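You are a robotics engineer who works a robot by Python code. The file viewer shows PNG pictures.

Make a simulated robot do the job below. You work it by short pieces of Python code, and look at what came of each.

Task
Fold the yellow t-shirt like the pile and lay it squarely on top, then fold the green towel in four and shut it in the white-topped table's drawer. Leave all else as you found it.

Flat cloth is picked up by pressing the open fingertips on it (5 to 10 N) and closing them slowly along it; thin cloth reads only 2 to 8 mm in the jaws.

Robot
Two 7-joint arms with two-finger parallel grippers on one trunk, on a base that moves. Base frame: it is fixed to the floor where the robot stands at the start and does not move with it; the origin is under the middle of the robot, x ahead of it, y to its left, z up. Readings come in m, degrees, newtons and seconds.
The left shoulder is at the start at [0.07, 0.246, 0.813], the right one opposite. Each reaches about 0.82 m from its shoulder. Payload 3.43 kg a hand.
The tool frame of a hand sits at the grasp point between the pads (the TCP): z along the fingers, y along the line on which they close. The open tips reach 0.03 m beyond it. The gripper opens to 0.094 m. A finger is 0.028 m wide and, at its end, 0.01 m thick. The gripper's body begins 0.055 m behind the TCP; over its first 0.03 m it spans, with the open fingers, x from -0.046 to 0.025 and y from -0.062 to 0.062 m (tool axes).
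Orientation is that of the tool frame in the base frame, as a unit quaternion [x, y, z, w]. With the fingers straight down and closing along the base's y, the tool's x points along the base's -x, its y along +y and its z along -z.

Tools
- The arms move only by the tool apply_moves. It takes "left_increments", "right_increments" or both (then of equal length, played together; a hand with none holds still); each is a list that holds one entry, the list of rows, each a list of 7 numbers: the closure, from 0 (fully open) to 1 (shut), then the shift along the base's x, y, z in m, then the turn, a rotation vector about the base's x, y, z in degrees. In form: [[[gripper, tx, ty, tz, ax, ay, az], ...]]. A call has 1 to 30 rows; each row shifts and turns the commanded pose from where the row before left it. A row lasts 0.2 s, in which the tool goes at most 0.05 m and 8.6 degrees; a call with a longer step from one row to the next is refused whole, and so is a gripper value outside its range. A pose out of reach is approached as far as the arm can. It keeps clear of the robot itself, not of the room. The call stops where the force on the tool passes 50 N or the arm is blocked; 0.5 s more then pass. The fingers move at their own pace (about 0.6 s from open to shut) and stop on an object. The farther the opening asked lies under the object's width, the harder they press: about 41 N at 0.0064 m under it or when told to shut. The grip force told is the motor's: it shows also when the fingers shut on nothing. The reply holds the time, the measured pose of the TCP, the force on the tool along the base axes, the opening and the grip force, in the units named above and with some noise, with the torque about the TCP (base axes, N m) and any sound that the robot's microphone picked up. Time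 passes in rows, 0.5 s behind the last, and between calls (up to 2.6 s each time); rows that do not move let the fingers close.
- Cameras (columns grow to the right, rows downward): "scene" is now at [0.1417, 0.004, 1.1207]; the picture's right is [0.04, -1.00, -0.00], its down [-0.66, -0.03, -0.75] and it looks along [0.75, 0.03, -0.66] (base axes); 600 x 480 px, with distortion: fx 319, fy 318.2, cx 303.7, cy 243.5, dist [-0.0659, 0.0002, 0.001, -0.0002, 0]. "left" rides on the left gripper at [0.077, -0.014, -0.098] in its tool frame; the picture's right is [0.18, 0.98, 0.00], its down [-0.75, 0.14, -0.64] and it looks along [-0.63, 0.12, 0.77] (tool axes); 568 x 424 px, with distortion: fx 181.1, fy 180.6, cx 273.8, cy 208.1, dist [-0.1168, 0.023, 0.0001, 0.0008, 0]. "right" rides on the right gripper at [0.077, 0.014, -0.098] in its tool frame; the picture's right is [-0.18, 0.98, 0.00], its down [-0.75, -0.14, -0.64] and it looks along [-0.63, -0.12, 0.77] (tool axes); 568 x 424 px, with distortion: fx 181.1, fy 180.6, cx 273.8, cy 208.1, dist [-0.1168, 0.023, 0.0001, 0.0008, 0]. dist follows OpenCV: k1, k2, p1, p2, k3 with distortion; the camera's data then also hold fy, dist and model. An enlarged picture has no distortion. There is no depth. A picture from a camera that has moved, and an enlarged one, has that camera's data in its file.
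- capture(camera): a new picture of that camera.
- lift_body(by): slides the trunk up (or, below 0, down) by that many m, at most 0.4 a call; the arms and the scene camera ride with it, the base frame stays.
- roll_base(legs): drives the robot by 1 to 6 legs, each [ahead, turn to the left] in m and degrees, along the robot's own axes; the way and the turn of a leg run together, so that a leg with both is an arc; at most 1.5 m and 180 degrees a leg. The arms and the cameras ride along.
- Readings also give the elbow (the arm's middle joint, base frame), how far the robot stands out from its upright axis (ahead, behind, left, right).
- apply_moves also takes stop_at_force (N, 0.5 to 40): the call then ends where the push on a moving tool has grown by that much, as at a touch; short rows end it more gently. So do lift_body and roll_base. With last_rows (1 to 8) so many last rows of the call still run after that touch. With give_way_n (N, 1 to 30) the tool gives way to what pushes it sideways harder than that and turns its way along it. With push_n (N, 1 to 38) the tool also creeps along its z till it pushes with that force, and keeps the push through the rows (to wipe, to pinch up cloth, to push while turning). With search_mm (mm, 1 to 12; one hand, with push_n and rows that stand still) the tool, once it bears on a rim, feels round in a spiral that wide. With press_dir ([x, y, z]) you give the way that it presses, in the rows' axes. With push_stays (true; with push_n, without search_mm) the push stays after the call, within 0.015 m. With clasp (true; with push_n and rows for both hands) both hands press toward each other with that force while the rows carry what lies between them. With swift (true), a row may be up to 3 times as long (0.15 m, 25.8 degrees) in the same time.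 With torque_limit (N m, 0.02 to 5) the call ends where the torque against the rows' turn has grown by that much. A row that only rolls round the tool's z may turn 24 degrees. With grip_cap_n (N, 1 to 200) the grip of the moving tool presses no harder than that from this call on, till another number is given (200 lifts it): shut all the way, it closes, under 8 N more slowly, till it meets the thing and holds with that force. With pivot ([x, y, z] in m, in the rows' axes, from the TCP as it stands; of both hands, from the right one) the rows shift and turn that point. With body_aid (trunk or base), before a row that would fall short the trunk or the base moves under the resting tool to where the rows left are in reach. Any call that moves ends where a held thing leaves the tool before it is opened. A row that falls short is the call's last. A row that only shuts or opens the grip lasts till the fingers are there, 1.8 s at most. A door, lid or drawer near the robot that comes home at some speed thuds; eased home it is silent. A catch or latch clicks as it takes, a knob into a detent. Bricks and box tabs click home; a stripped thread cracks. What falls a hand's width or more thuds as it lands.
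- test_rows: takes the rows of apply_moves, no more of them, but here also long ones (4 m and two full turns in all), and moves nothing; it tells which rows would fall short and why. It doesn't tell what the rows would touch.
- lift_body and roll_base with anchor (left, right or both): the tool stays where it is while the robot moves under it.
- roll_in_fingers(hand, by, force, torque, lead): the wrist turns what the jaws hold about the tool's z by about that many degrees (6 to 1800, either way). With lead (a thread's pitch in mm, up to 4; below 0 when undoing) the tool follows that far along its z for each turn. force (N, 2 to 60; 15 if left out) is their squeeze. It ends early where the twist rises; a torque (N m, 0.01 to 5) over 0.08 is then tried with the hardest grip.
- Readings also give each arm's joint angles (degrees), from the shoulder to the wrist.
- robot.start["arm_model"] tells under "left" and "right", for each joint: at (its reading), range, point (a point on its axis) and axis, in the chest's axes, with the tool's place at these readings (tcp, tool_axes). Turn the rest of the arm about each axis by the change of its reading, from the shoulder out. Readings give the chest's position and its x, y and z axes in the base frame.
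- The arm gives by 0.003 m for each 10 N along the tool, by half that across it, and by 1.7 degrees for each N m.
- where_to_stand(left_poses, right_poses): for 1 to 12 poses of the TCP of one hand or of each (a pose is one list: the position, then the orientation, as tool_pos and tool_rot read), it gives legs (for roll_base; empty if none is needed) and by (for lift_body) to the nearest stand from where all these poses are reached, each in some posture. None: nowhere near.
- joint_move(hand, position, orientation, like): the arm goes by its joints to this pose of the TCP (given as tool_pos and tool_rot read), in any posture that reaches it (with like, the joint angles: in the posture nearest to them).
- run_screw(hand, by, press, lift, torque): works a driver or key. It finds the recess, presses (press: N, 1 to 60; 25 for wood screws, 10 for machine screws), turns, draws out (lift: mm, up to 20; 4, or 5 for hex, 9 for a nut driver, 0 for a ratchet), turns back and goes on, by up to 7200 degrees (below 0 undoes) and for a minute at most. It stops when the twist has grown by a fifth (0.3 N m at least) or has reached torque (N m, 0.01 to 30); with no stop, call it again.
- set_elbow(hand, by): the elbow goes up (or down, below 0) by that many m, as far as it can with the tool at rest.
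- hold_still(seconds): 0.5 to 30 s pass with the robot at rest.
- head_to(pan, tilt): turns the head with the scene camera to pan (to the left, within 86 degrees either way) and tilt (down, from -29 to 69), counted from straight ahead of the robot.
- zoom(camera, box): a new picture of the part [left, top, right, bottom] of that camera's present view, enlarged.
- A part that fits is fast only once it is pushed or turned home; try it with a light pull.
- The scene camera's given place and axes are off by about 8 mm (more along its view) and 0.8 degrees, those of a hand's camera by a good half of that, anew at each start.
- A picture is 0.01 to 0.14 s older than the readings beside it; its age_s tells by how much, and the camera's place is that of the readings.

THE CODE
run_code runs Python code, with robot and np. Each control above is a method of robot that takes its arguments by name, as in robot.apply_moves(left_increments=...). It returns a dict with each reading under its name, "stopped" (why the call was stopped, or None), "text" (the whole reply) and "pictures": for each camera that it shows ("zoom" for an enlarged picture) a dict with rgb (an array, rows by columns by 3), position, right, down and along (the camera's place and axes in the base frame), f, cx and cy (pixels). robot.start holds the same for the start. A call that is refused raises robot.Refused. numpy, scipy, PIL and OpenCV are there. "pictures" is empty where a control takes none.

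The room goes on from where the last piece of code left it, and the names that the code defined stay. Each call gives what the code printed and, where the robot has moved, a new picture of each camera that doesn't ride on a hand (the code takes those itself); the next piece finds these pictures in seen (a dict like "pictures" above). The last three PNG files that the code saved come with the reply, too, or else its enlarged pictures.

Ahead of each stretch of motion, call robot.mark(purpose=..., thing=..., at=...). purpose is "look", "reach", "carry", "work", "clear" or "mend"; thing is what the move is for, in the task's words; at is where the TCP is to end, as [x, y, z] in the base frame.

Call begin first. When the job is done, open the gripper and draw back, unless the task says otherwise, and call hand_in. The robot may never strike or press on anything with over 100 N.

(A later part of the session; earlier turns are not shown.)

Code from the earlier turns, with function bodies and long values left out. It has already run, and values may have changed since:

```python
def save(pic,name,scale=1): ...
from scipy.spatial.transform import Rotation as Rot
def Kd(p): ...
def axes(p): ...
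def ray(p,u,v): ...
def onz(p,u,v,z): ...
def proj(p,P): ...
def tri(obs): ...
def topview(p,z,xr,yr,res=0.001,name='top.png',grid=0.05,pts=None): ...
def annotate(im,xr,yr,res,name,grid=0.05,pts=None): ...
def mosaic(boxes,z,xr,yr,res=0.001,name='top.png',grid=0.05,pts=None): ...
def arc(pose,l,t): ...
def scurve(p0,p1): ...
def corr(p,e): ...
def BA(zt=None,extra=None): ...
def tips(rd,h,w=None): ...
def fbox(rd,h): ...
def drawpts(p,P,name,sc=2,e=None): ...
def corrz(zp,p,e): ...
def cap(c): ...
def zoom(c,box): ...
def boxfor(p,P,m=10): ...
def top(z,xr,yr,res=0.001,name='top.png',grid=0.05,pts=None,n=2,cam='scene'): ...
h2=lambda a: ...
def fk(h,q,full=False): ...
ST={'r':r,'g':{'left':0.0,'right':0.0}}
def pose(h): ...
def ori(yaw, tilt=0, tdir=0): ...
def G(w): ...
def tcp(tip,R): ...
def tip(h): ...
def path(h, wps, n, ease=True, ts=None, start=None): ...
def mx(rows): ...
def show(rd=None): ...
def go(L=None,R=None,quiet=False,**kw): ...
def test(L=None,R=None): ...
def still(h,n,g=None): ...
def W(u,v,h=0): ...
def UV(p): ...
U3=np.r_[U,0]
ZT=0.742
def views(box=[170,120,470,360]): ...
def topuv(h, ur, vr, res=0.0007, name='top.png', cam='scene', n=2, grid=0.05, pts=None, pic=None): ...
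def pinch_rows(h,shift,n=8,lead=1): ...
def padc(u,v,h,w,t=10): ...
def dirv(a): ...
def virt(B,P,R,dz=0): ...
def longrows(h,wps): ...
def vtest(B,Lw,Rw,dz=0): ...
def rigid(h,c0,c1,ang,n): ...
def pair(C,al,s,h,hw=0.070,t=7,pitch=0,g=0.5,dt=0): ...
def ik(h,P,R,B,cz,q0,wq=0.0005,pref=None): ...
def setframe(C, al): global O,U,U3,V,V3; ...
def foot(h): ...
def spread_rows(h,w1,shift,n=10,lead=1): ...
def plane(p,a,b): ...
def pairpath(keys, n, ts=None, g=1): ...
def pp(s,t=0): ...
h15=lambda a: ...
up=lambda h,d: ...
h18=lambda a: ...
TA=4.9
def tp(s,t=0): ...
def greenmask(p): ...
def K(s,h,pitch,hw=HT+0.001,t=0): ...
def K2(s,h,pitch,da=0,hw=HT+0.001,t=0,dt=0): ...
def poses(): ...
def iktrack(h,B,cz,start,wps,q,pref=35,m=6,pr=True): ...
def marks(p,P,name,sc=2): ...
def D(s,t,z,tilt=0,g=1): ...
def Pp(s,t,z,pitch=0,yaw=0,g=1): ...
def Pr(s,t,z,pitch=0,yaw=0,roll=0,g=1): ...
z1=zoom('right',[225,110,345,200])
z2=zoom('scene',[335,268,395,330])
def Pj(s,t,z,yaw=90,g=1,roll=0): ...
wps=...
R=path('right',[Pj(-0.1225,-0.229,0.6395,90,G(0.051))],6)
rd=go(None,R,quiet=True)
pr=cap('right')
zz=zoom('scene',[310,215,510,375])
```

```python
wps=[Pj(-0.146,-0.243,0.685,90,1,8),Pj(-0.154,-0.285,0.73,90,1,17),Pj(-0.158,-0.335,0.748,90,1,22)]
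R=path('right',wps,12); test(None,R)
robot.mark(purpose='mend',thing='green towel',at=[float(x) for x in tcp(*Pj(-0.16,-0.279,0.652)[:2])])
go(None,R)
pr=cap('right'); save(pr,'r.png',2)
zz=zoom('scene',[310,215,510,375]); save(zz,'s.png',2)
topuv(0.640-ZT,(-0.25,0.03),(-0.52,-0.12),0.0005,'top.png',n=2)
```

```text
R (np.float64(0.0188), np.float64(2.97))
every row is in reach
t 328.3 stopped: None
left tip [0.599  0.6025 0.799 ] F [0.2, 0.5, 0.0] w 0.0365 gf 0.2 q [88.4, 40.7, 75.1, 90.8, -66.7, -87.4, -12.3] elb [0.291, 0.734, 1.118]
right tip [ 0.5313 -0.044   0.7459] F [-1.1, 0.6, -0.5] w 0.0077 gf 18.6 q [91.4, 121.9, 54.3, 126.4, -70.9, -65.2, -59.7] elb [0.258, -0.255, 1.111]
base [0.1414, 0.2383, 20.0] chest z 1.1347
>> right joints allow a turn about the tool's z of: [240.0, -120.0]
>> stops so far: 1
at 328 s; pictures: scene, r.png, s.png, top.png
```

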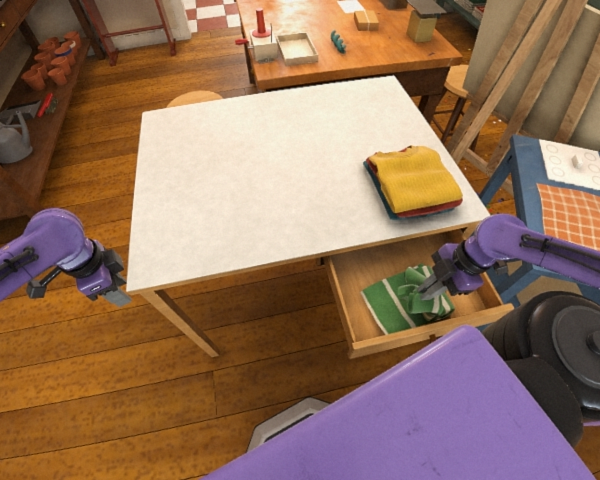

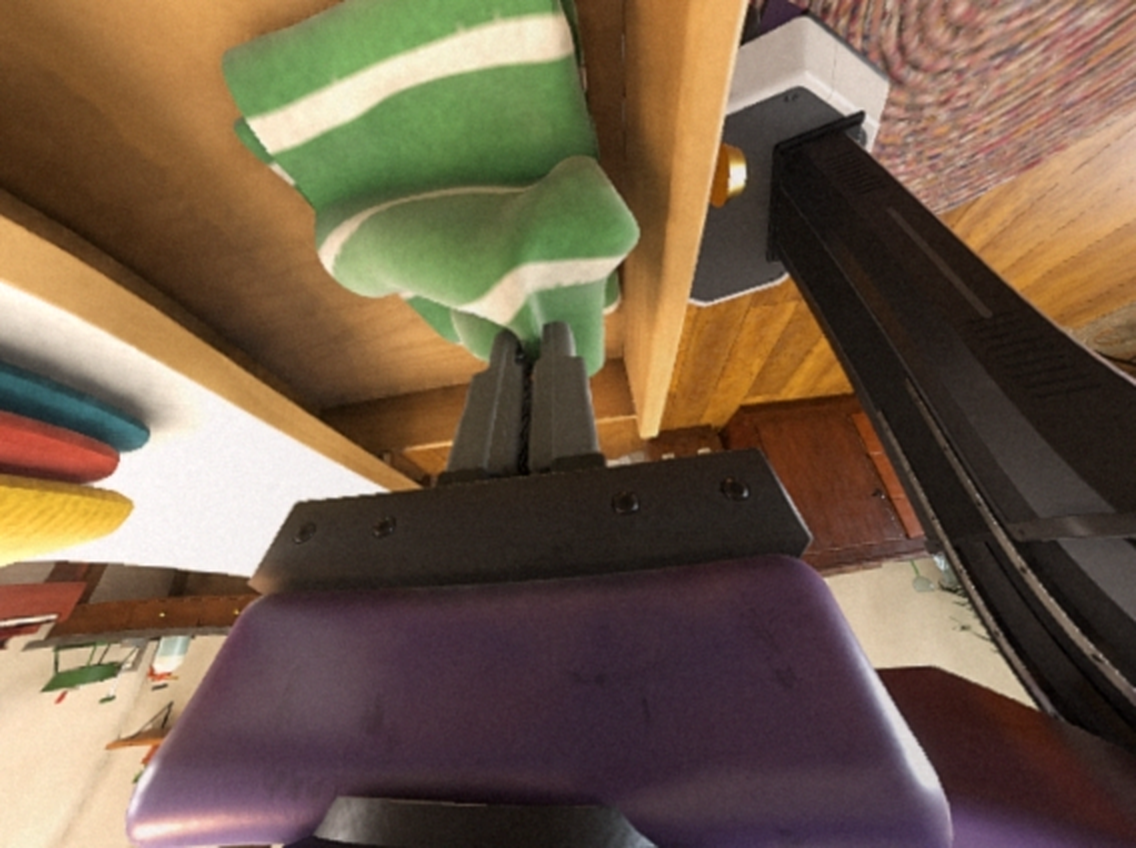

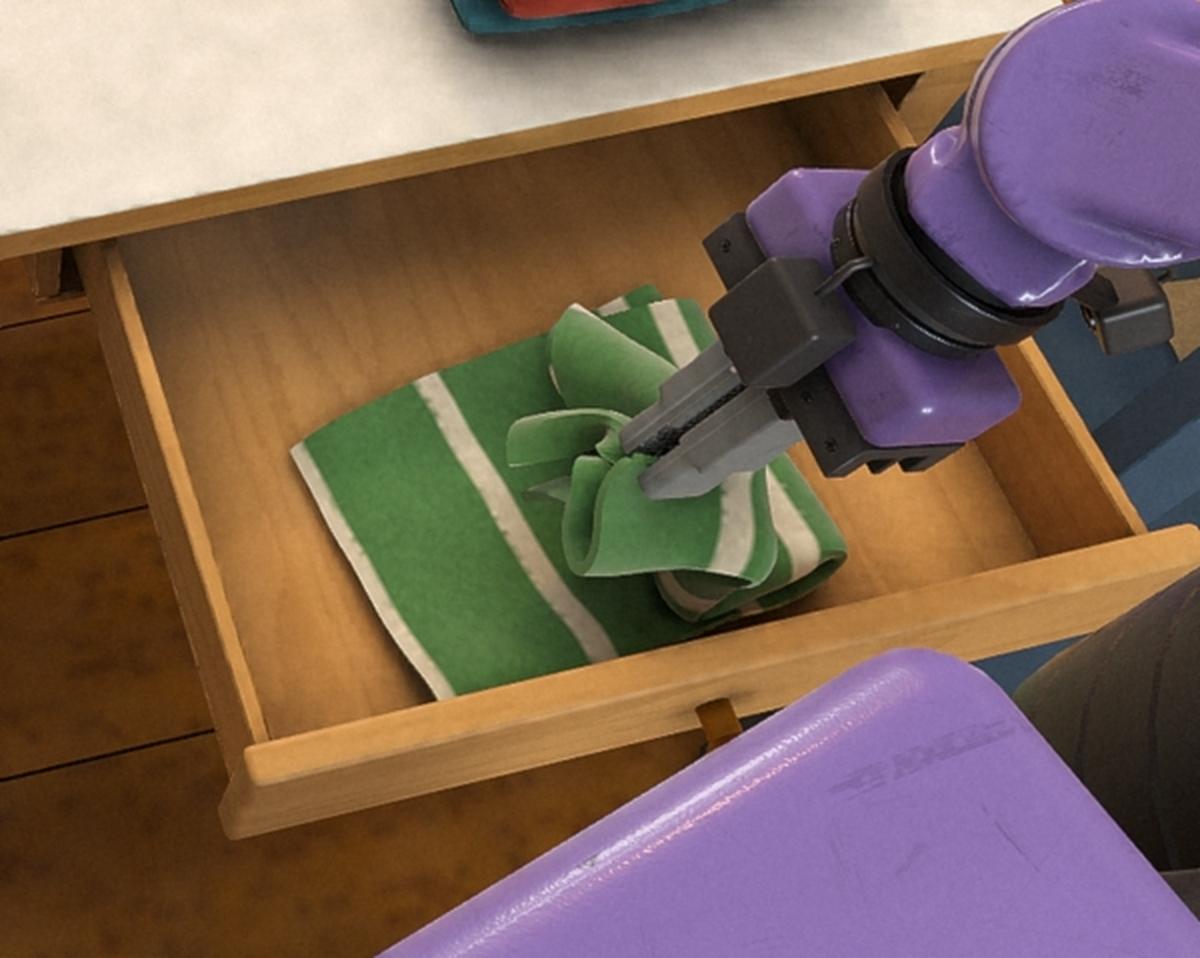

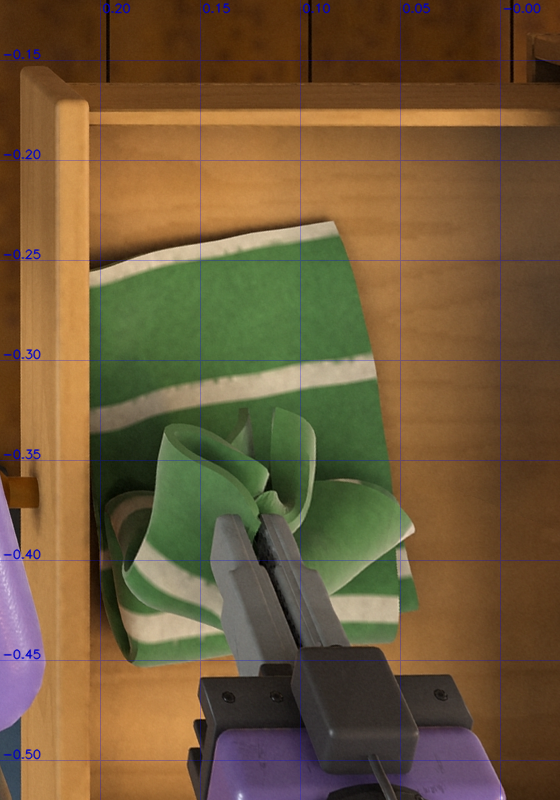

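```python
wps=[Pj(-0.15,-0.38,0.84,90,1,35),Pj(-0.14,-0.345,0.97,90,1,46),Pj(-0.13,-0.27,1.075,90,1,50)]
R=path('right',wps,20); test(None,R)
go(None,R)
pr=cap('right'); save(pr,'r.png',2)
zz=zoom('scene',[310,120,590,375]); save(zz,'s.png',2)
```

```text
R (np.float64(0.0218), np.float64(2.67))
every row is in reach
t 332.8 stopped: None
left tip [0.5991 0.6025 0.799 ] F [0.2, 0.4, 0.2] w 0.0365 gf 0.1 q [88.4, 40.7, 75.1, 90.9, -66.7, -87.4, -12.3] elb [0.291, 0.734, 1.118]
right tip [0.5551 0.0262 1.0741] F [-1.8, 0.6, -2.2] w 0.0076 gf 18.5 q [91.4, 125.7, 105.1, 128.7, -2.3, -101.1, -36.8] elb [0.243, -0.254, 1.136]
base [0.1414, 0.2383, 20.0] chest z 1.1347
>> right joints allow a turn about the tool's z of: [250.0, -190.0]
>> stops so far: 1
at 334 s; pictures: scene, r.png, s.png
```

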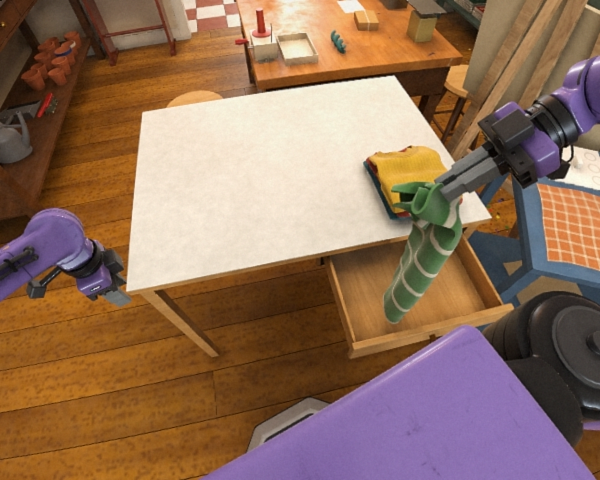

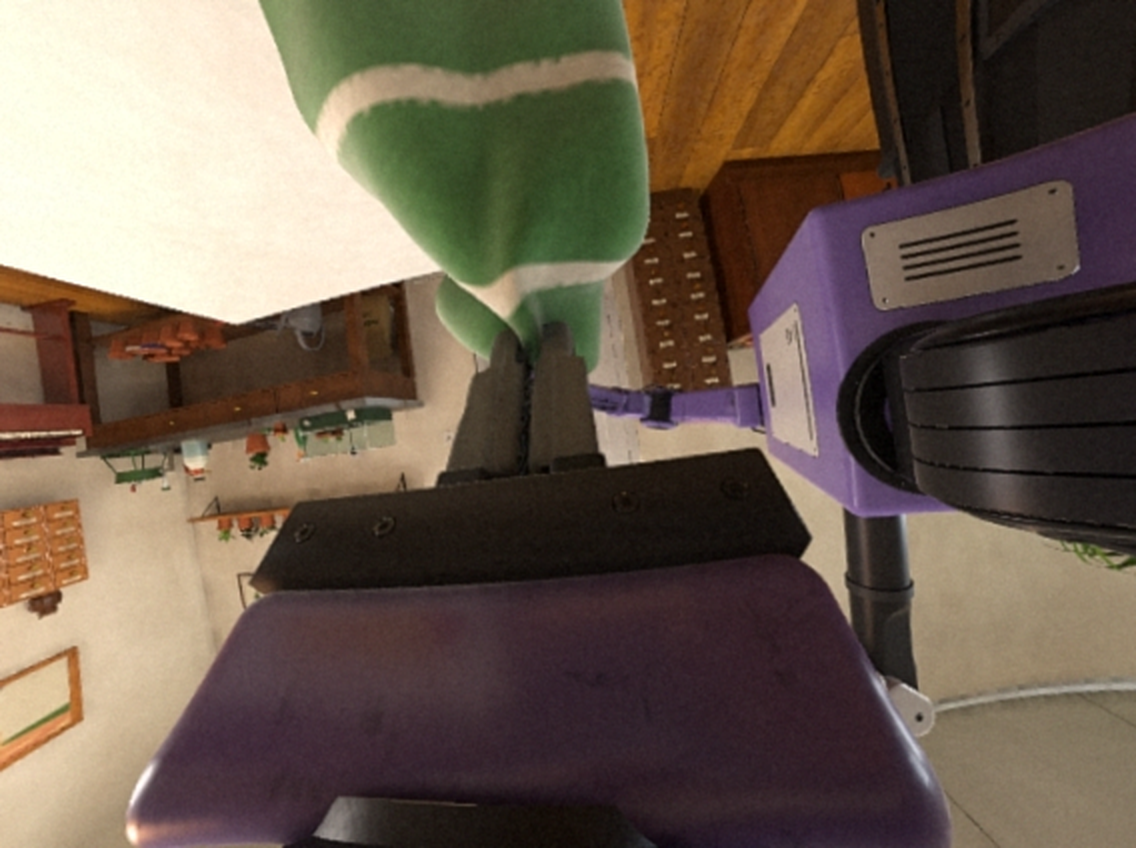

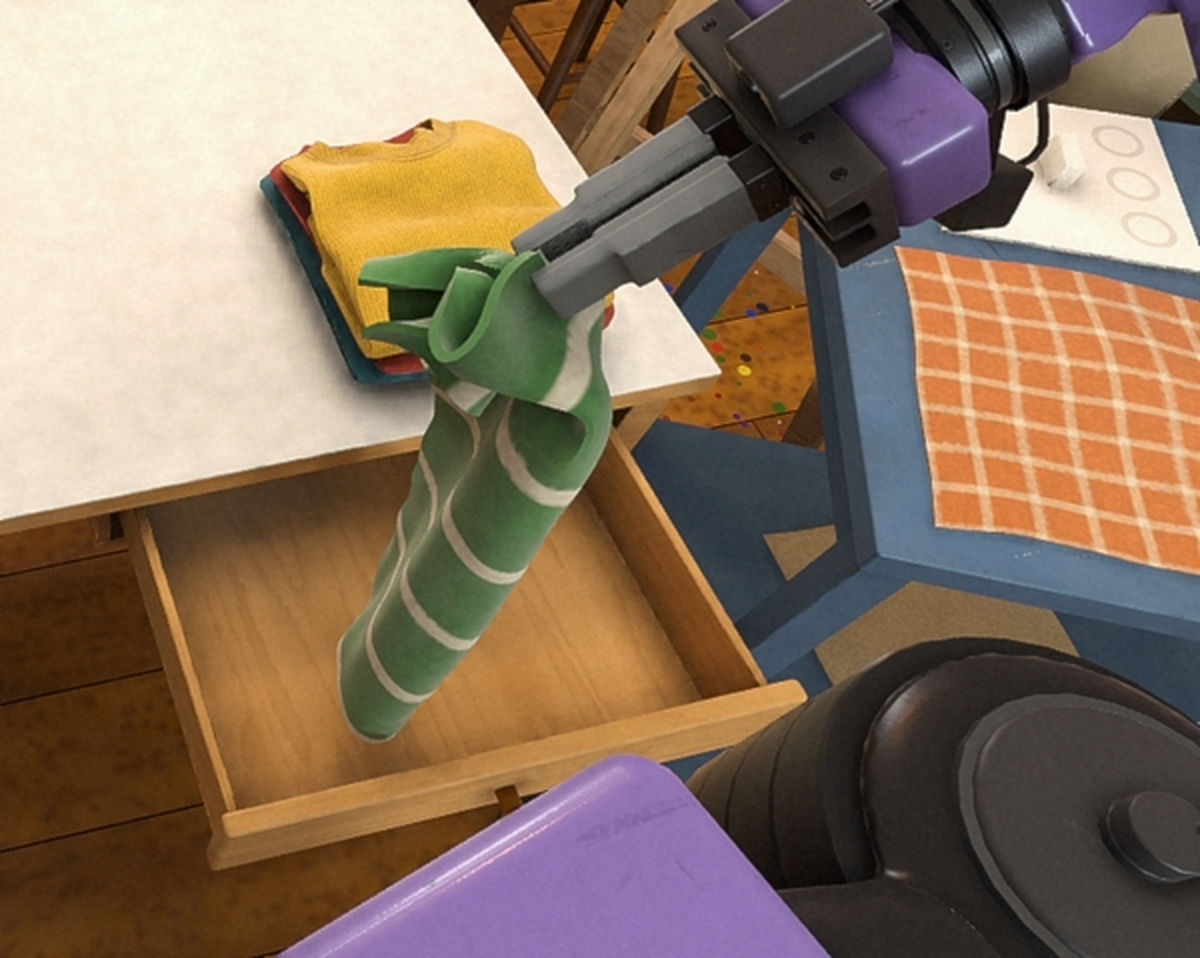

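```python
z1=zoom('scene',[370,240,450,335]); save(z1,'z1.png',2)
pl=cap('left'); marks(pl,[[0.555,0.02,0.66],[0.555,0.02,0.85],[0.555,0.02,1.07]],'l.png')
```

```text
at 337 s; pictures: z1.png, l.png
```

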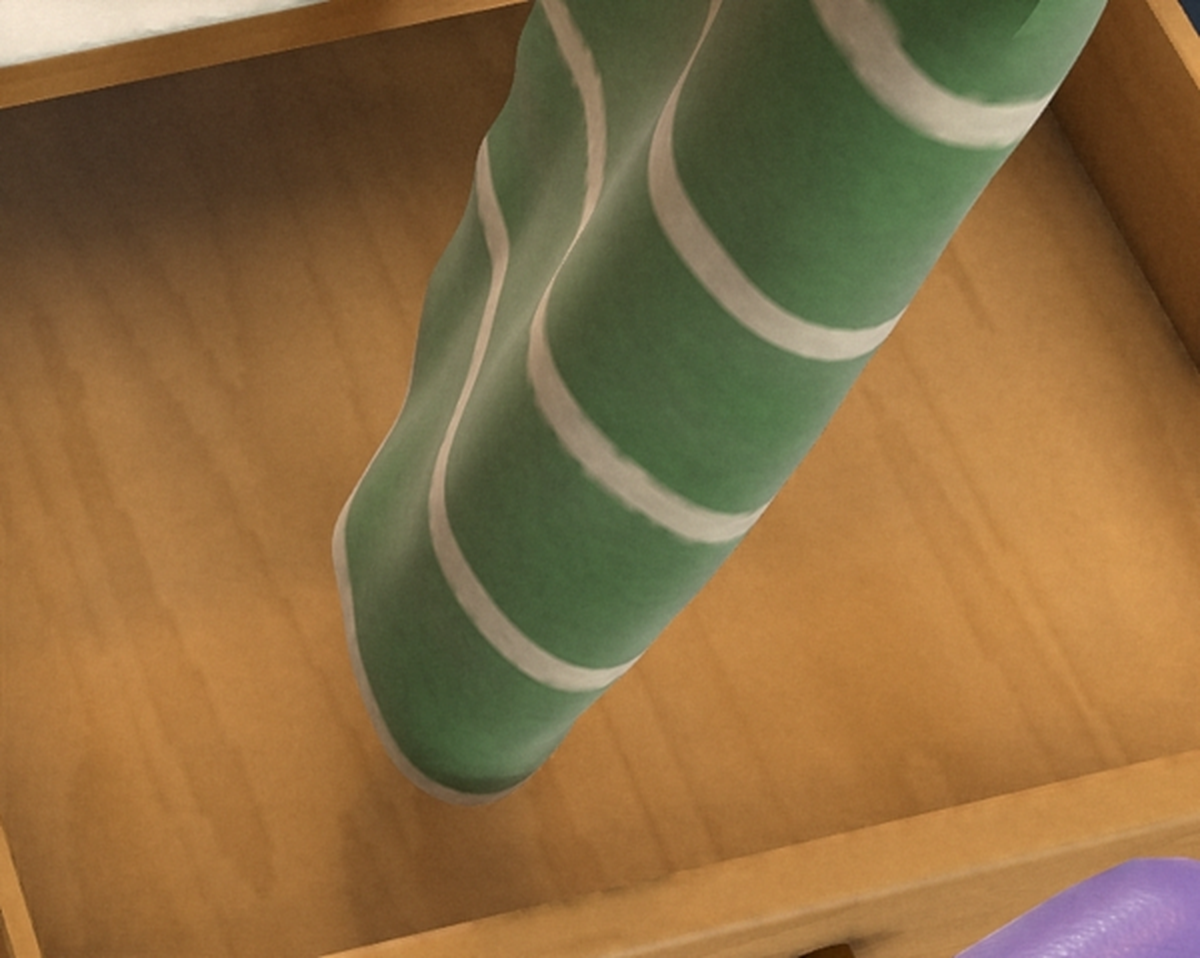

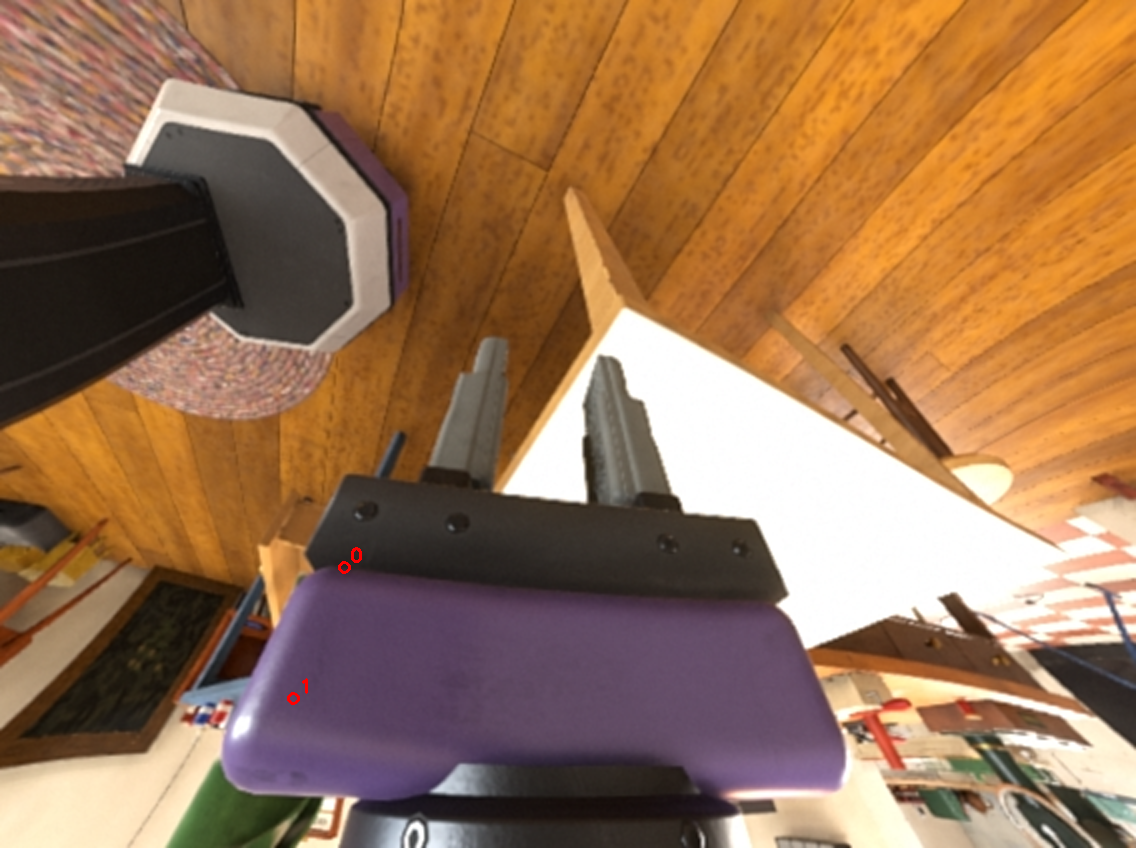

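```python
wps=[Pj(-0.085,-0.255,1.16,90,1,50),Pj(0.04,-0.235,1.187,90,1,50),Pj(0.085,-0.19,1.143,90,1,48),Pj(0.085,-0.10,1.052,90,1,44),Pj(0.08,0.0,0.942,90,1,36),Pj(0.077,0.10,0.832,90,1,28),Pj(0.075,0.18,0.762,90,1,19)]
R=path('right',wps,30); test(None,R)
iktrack('right',(0.1414,0.2383,20),1.135,wps[3][:2],[(i,w[0],w[1]) for i,w in enumerate(wps[4:])],np.array([100,50,90,100,-30,-90,20.]),pref=60)
```

```text
R (np.float64(0.0348), np.float64(2.58))
every row is in reach
   0 [ 88.  50.  90.  89. -48. -71. -23.] 0.0 [ 0.556 -0.089  1.123]
   1 [ 78.  28.  90.  73. -64. -68. -16.] 0.0 [0.577 0.019 1.074]
   2 [ 73.   1.  90.  40. -69. -73. -18.] 0.0001 [0.543 0.151 1.045]
  worst 0.0001 min q2 1.0
at 339 s; pictures: scene
```

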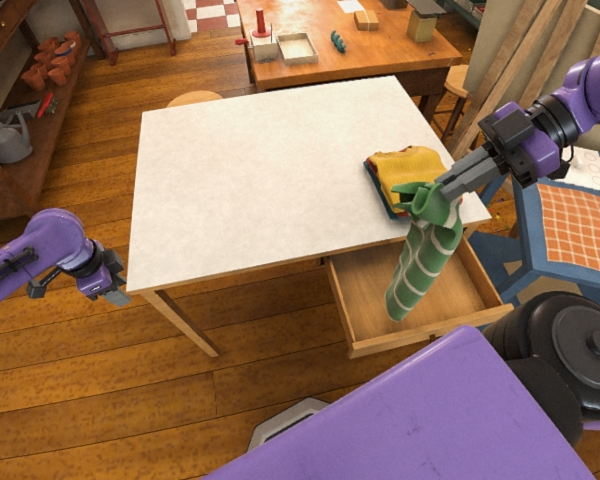

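```python
wps=[Pj(-0.09,-0.245,1.16,90,1,50),Pj(0.05,-0.22,1.19,90,1,50),Pj(0.115,-0.178,1.146,90,1,48),Pj(0.11,-0.09,1.055,90,1,44),Pj(0.10,0.005,0.945,90,1,36),Pj(0.088,0.10,0.838,90,1,28),Pj(0.08,0.178,0.768,90,1,20)]
R=path('right',wps,30); test(None,R)
robot.mark(purpose='mend',thing='green towel',at=[float(x) for x in tcp(*wps[-1][:2])])
go(None,R)
pr=cap('right'); save(pr,'r.png',2)
zz=zoom('scene',[130,150,400,300]); save(zz,'s.png',2)
```

```text
R (np.float64(0.0358), np.float64(2.37))
every row is in reach
t 346.2 stopped: None
left tip [0.599  0.6026 0.799 ] F [-0.1, 0.3, 0.0] w 0.0365 gf 0.1 q [88.4, 40.7, 75.1, 90.9, -66.7, -87.4, -12.3] elb [0.291, 0.734, 1.118]
right tip [0.7273 0.4886 0.7683] F [-1.0, 0.5, -0.1] w 0.0076 gf 18.2 q [70.9, 7.4, 96.4, 52.6, -76.2, -75.0, -12.0] elb [0.556, 0.12, 1.04]
base [0.1414, 0.2383, 20.0] chest z 1.1348
>> right joints allow a turn about the tool's z of: [190.0, -150.0]
>> stops so far: 1
at 346 s; pictures: scene, r.png, s.png
```

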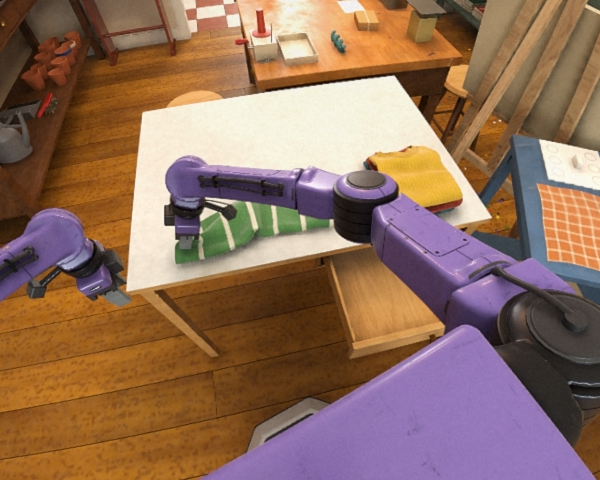

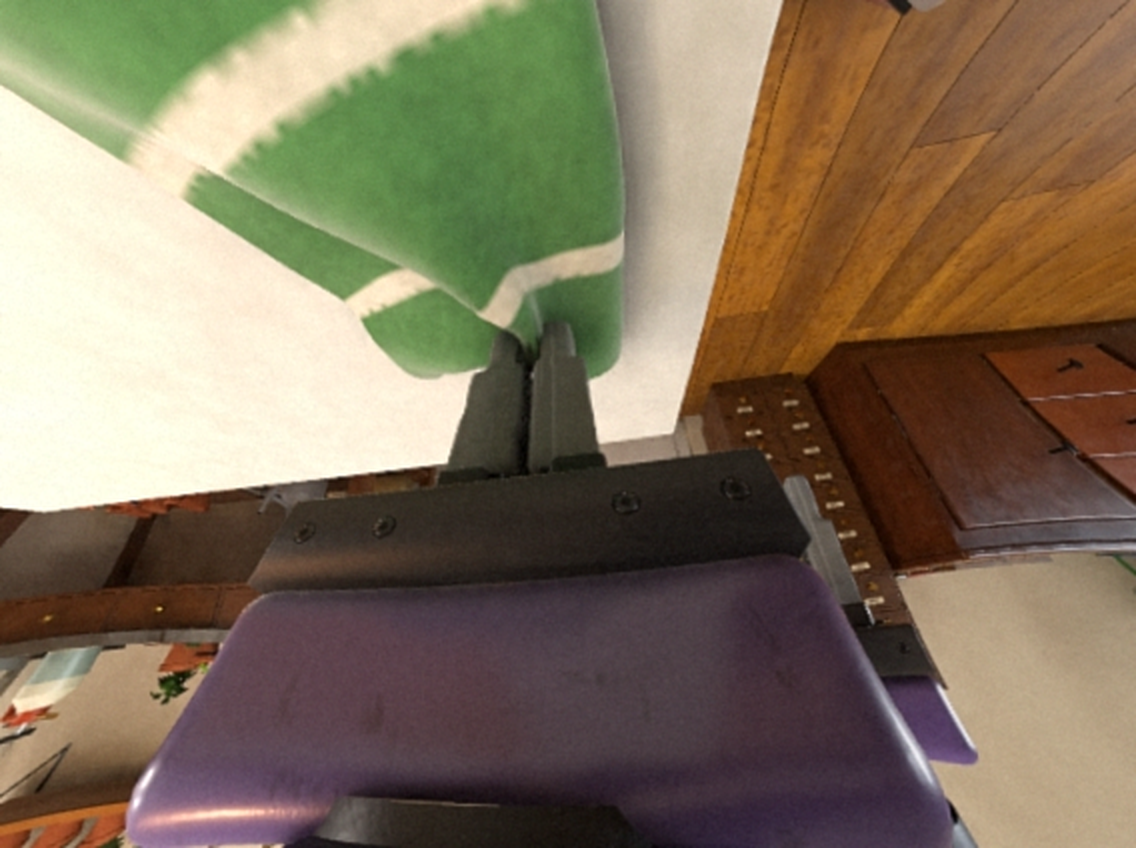

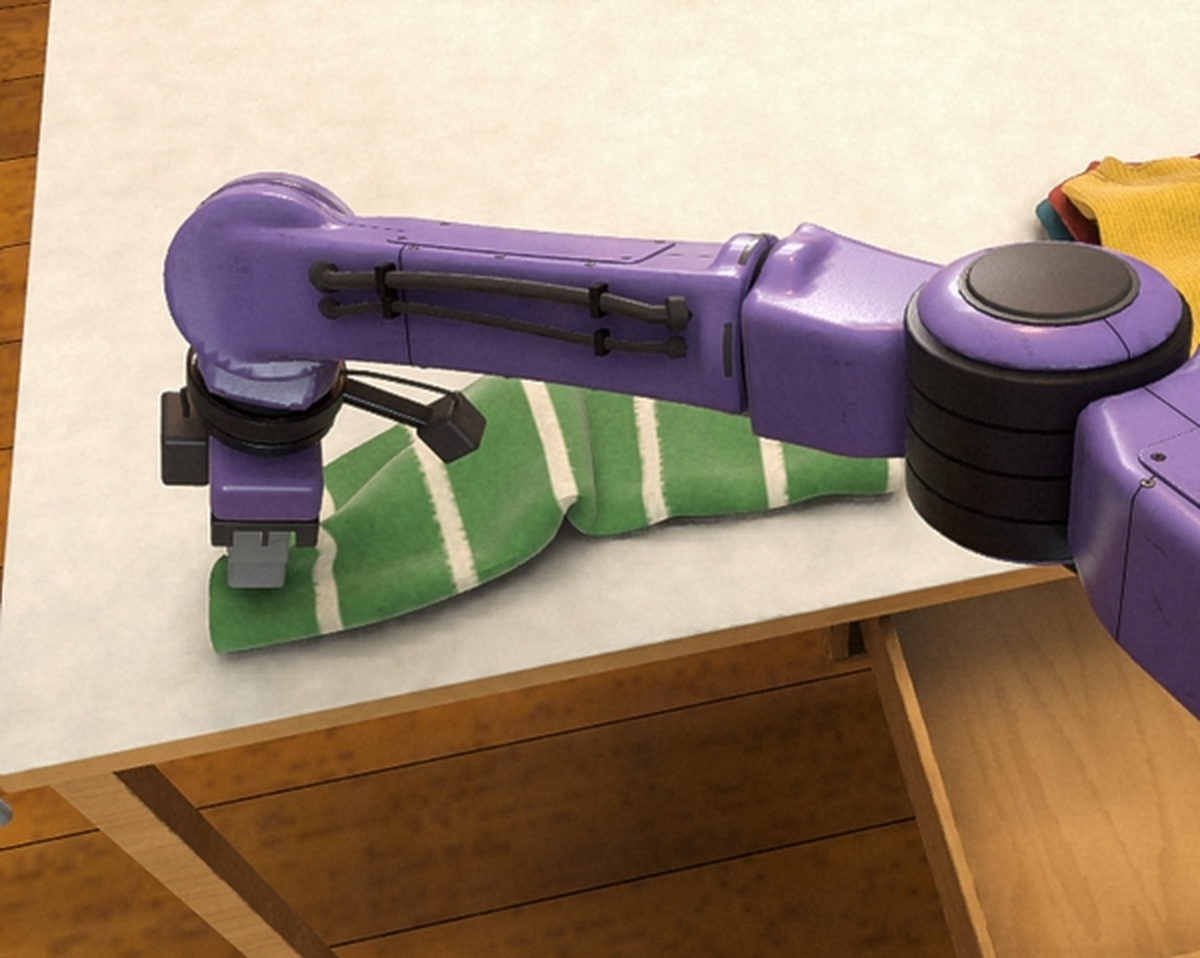

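```python
R=path('right',[Pj(0.08,0.178,0.7535,90,1,10)],4); test(None,R)
go(None,R,stop_at_force=5,quiet=True)
ST['g']['right']=G(0.0076)
go(None,still('right',2)+spread_rows('right',0.052,U3*0.022,n=8),push_n=3.5,press_dir=[0,0,-1])
pr=cap('right'); save(pr,'r.png',2)
```

```text
R (np.float64(0.0044), np.float64(2.98))
every row is in reach
t 347.9 stopped: stopped in row 4 (right hand): the force on the tool changed by as much as was asked; the commanded pose now lies on the row's line, as far along as the tool got
left tip [0.5988 0.6024 0.799 ] F [0.1, 0.0, 0.0] w 0.0365 gf 0.1 q [88.4, 40.7, 75.1, 90.9, -66.7, -87.4, -12.3] elb [0.291, 0.734, 1.118]
right tip [0.7261 0.4903 0.7573] F [0.7, 0.6, 2.8] w 0.0076 gf 18.3 q [73.0, -1.9, 92.9, 40.0, -74.5, -82.1, -10.0] elb [0.54, 0.164, 1.049]
base [0.1414, 0.2383, 20.0] chest z 1.1348
>> right joints allow a turn about the tool's z of: [190.0, -150.0]
>> stops so far: 1
>> stopped in row 4 (right hand): the force on the tool changed by as much as was asked; the commanded pose now lies on the row's line, as far along as the tool got
t 349.2 stopped: None
left tip [0.5983 0.602  0.7993] F [0.1, 0.5, 0.0] w 0.0365 gf 0.0 q [88.5, 40.7, 75.0, 91.0, -66.7, -87.4, -12.2] elb [0.291, 0.734, 1.118]
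right tip [0.7358 0.4909 0.756 ] F [-1.7, 0.8, 2.4] w 0.0241 gf 0.0 q [73.2, -5.4, 94.0, 32.1, -73.0, -82.5, -14.9] elb [0.531, 0.18, 1.0509]
base [0.1414, 0.2383, 20.0] chest z 1.1348
>> right hand out of reach, approached as far as the arm can: row 6 (row 6: the arm is stretched; short by 0.001 m and 0.0 degrees)
>> right joints allow a turn about the tool's z of: [190.0, 0.0]
>> stops so far: 1
at 349 s; pictures: scene, r.png
```

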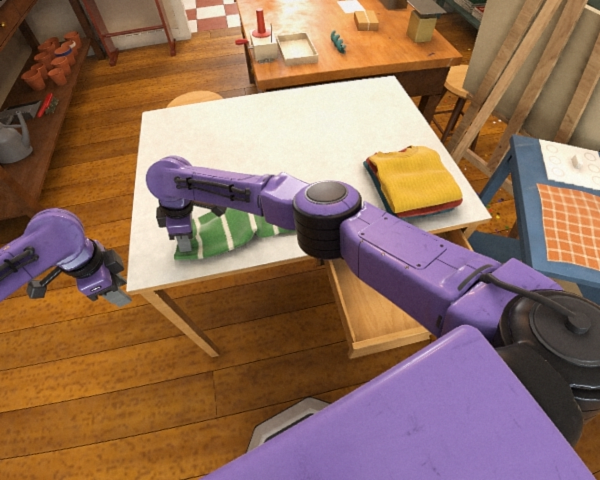

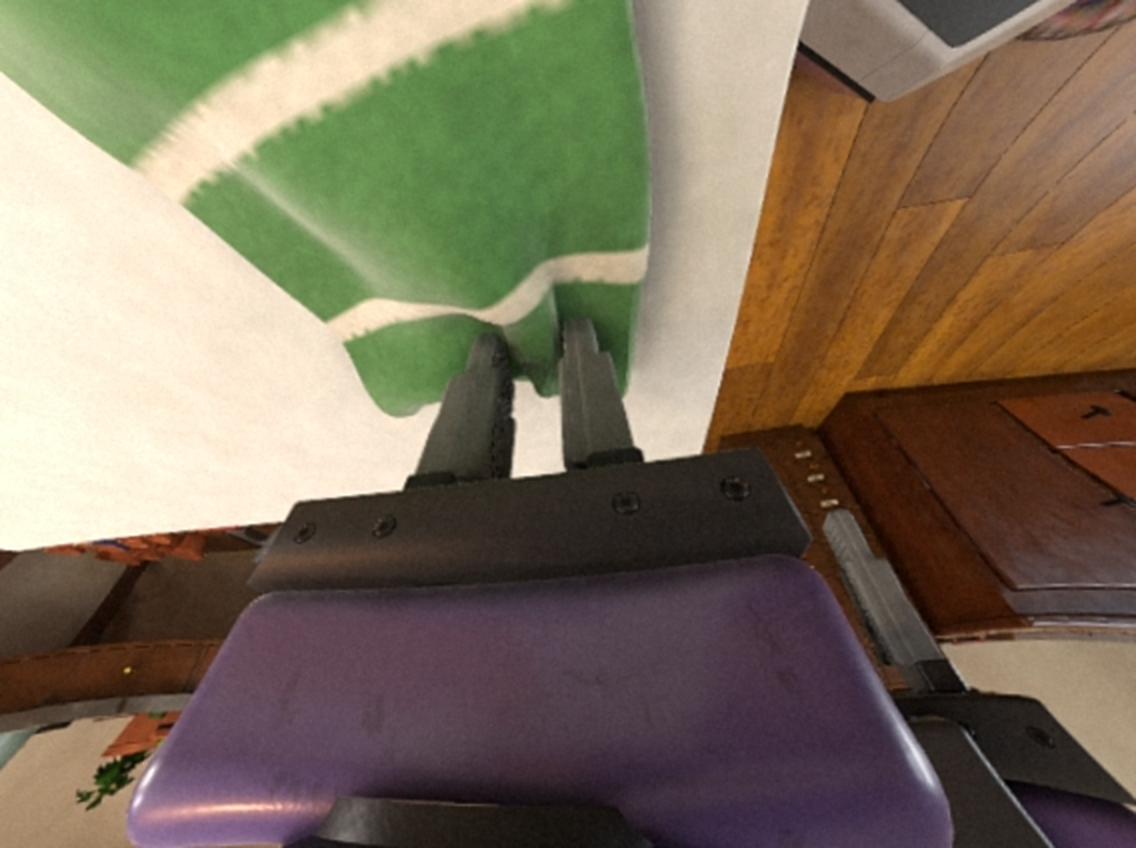

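```python
ST['g']['right']=G(0.024)
t0=tip('right'); R0=pose('right')[1]
R=spread_rows('right',0.05,-U3*0.004,n=4,lead=0)
g0=G(0.05)
R+=path('right',[(t0-U3*0.008+[0,-0.008,0.03],R0,g0),(np.array([0.72,0.40,0.825]),ori(TA+95,5,TA+90),g0),(np.array([0.69,0.21,0.825]),ori(TA+105),g0)],13,start=(t0-U3*0.004,R0,g0))
test(None,R)
robot.mark(purpose='clear',thing='green towel',at=[0.69,0.21,0.855])
go(None,R)
zz=zoom('scene',[130,150,400,300]); save(zz,'s.png',2)
topuv(0.008,(-0.02,0.30),(-0.30,0.28),0.0005,'top.png',n=2)
pr=cap('right'); save(pr,'r.png',2)
```

```text
R (np.float64(0.0326), np.float64(2.63))
every row is in reach
t 353.1 stopped: None
left tip [0.5986 0.6018 0.7992] F [-0.4, 0.3, -0.3] w 0.0365 gf 0.1 q [88.4, 40.7, 75.0, 91.0, -66.8, -87.3, -12.2] elb [0.291, 0.734, 1.118]
right tip [0.6901 0.2091 0.8246] F [0.5, 0.7, 0.7] w 0.0499 gf 0.1 q [76.7, 54.6, 92.3, 106.8, -70.7, -99.0, -6.8] elb [0.544, -0.109, 1.09]
base [0.1414, 0.2383, 20.0] chest z 1.1356
>> right joints allow a turn about the tool's z of: [180.0, -170.0]
>> stops so far: 1
at 353 s; pictures: scene, s.png, top.png, r.png
```

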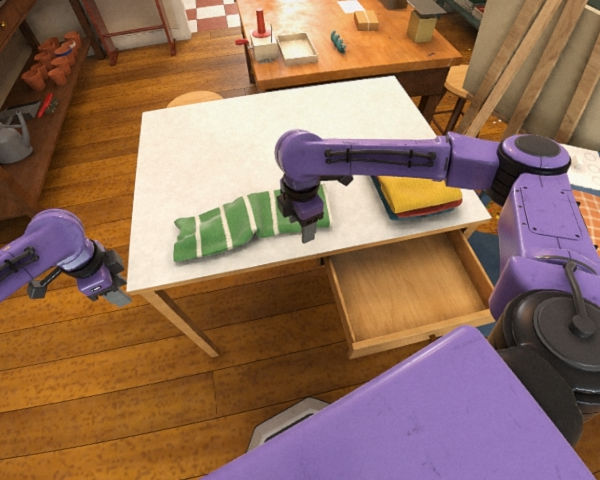

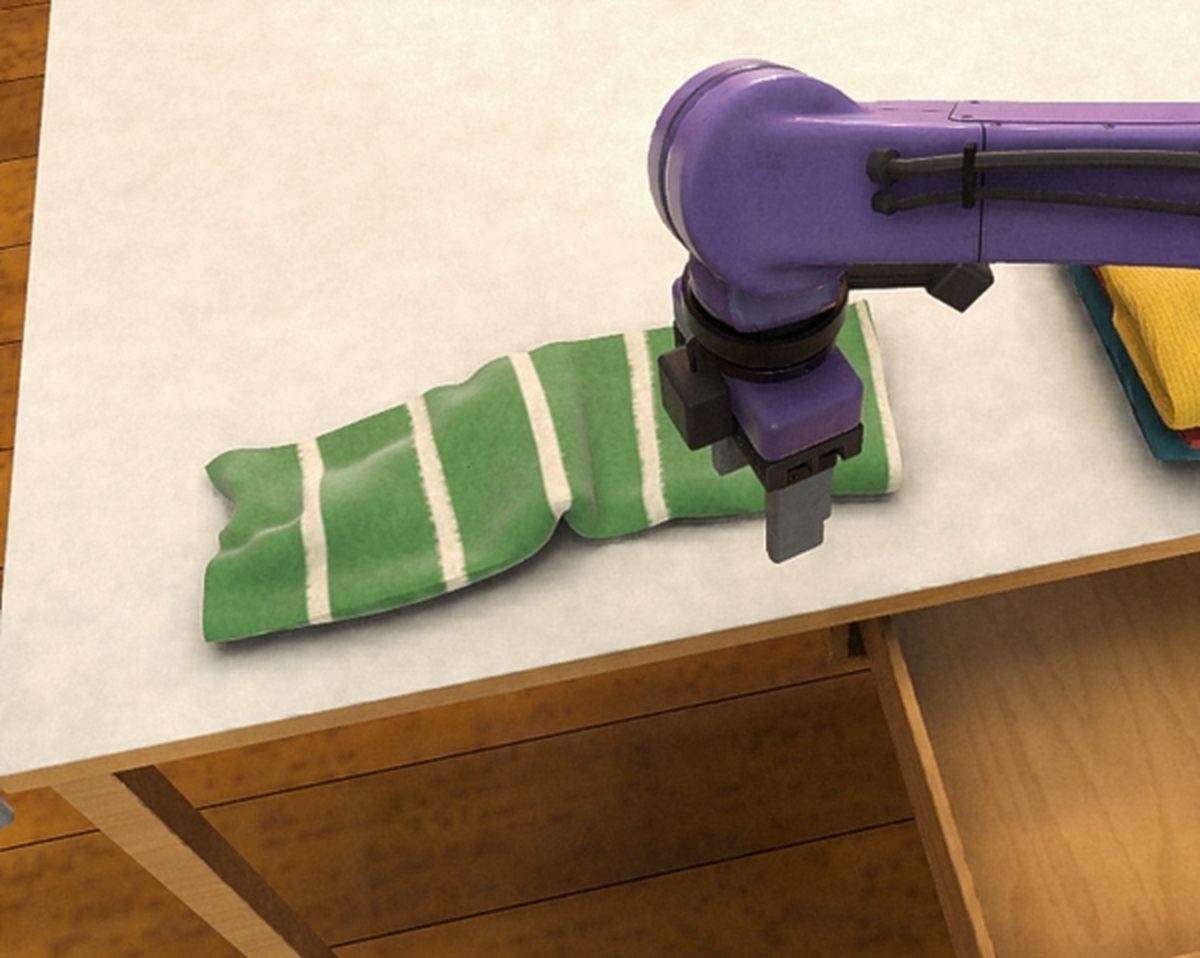

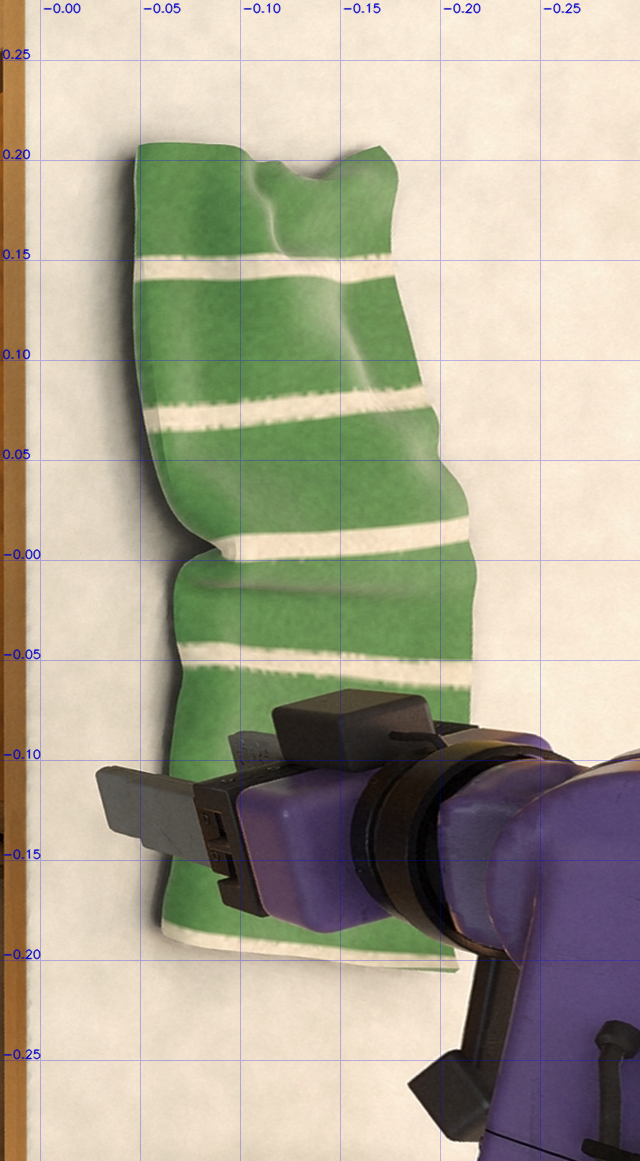

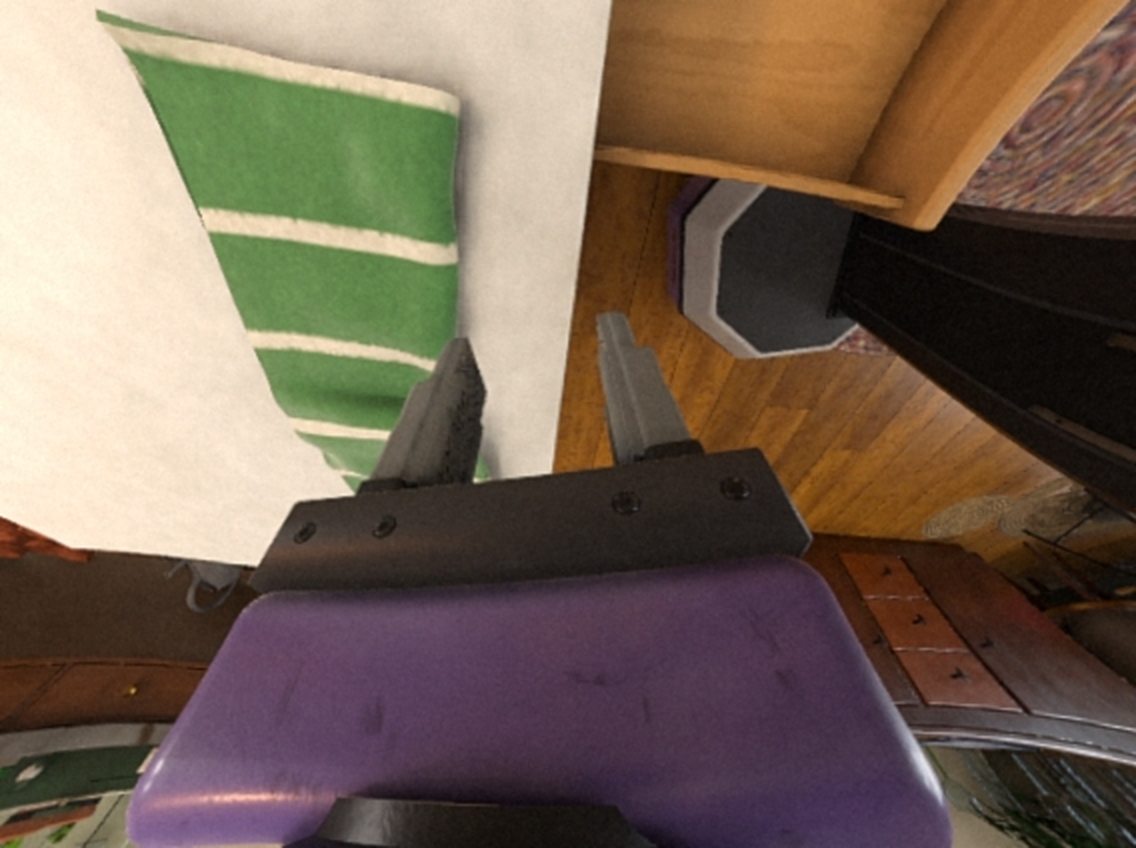

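```python
z1=zoom('right',[30,0,250,165]); save(z1,'z1.png',2)
z2=zoom('scene',[165,205,235,272]); save(z2,'z2.png',2)
z3=zoom('right',[35,0,115,60]); save(z3,'z3.png',1.5)
```

```text
at 353 s; pictures: z1.png, z2.png, z3.png
```

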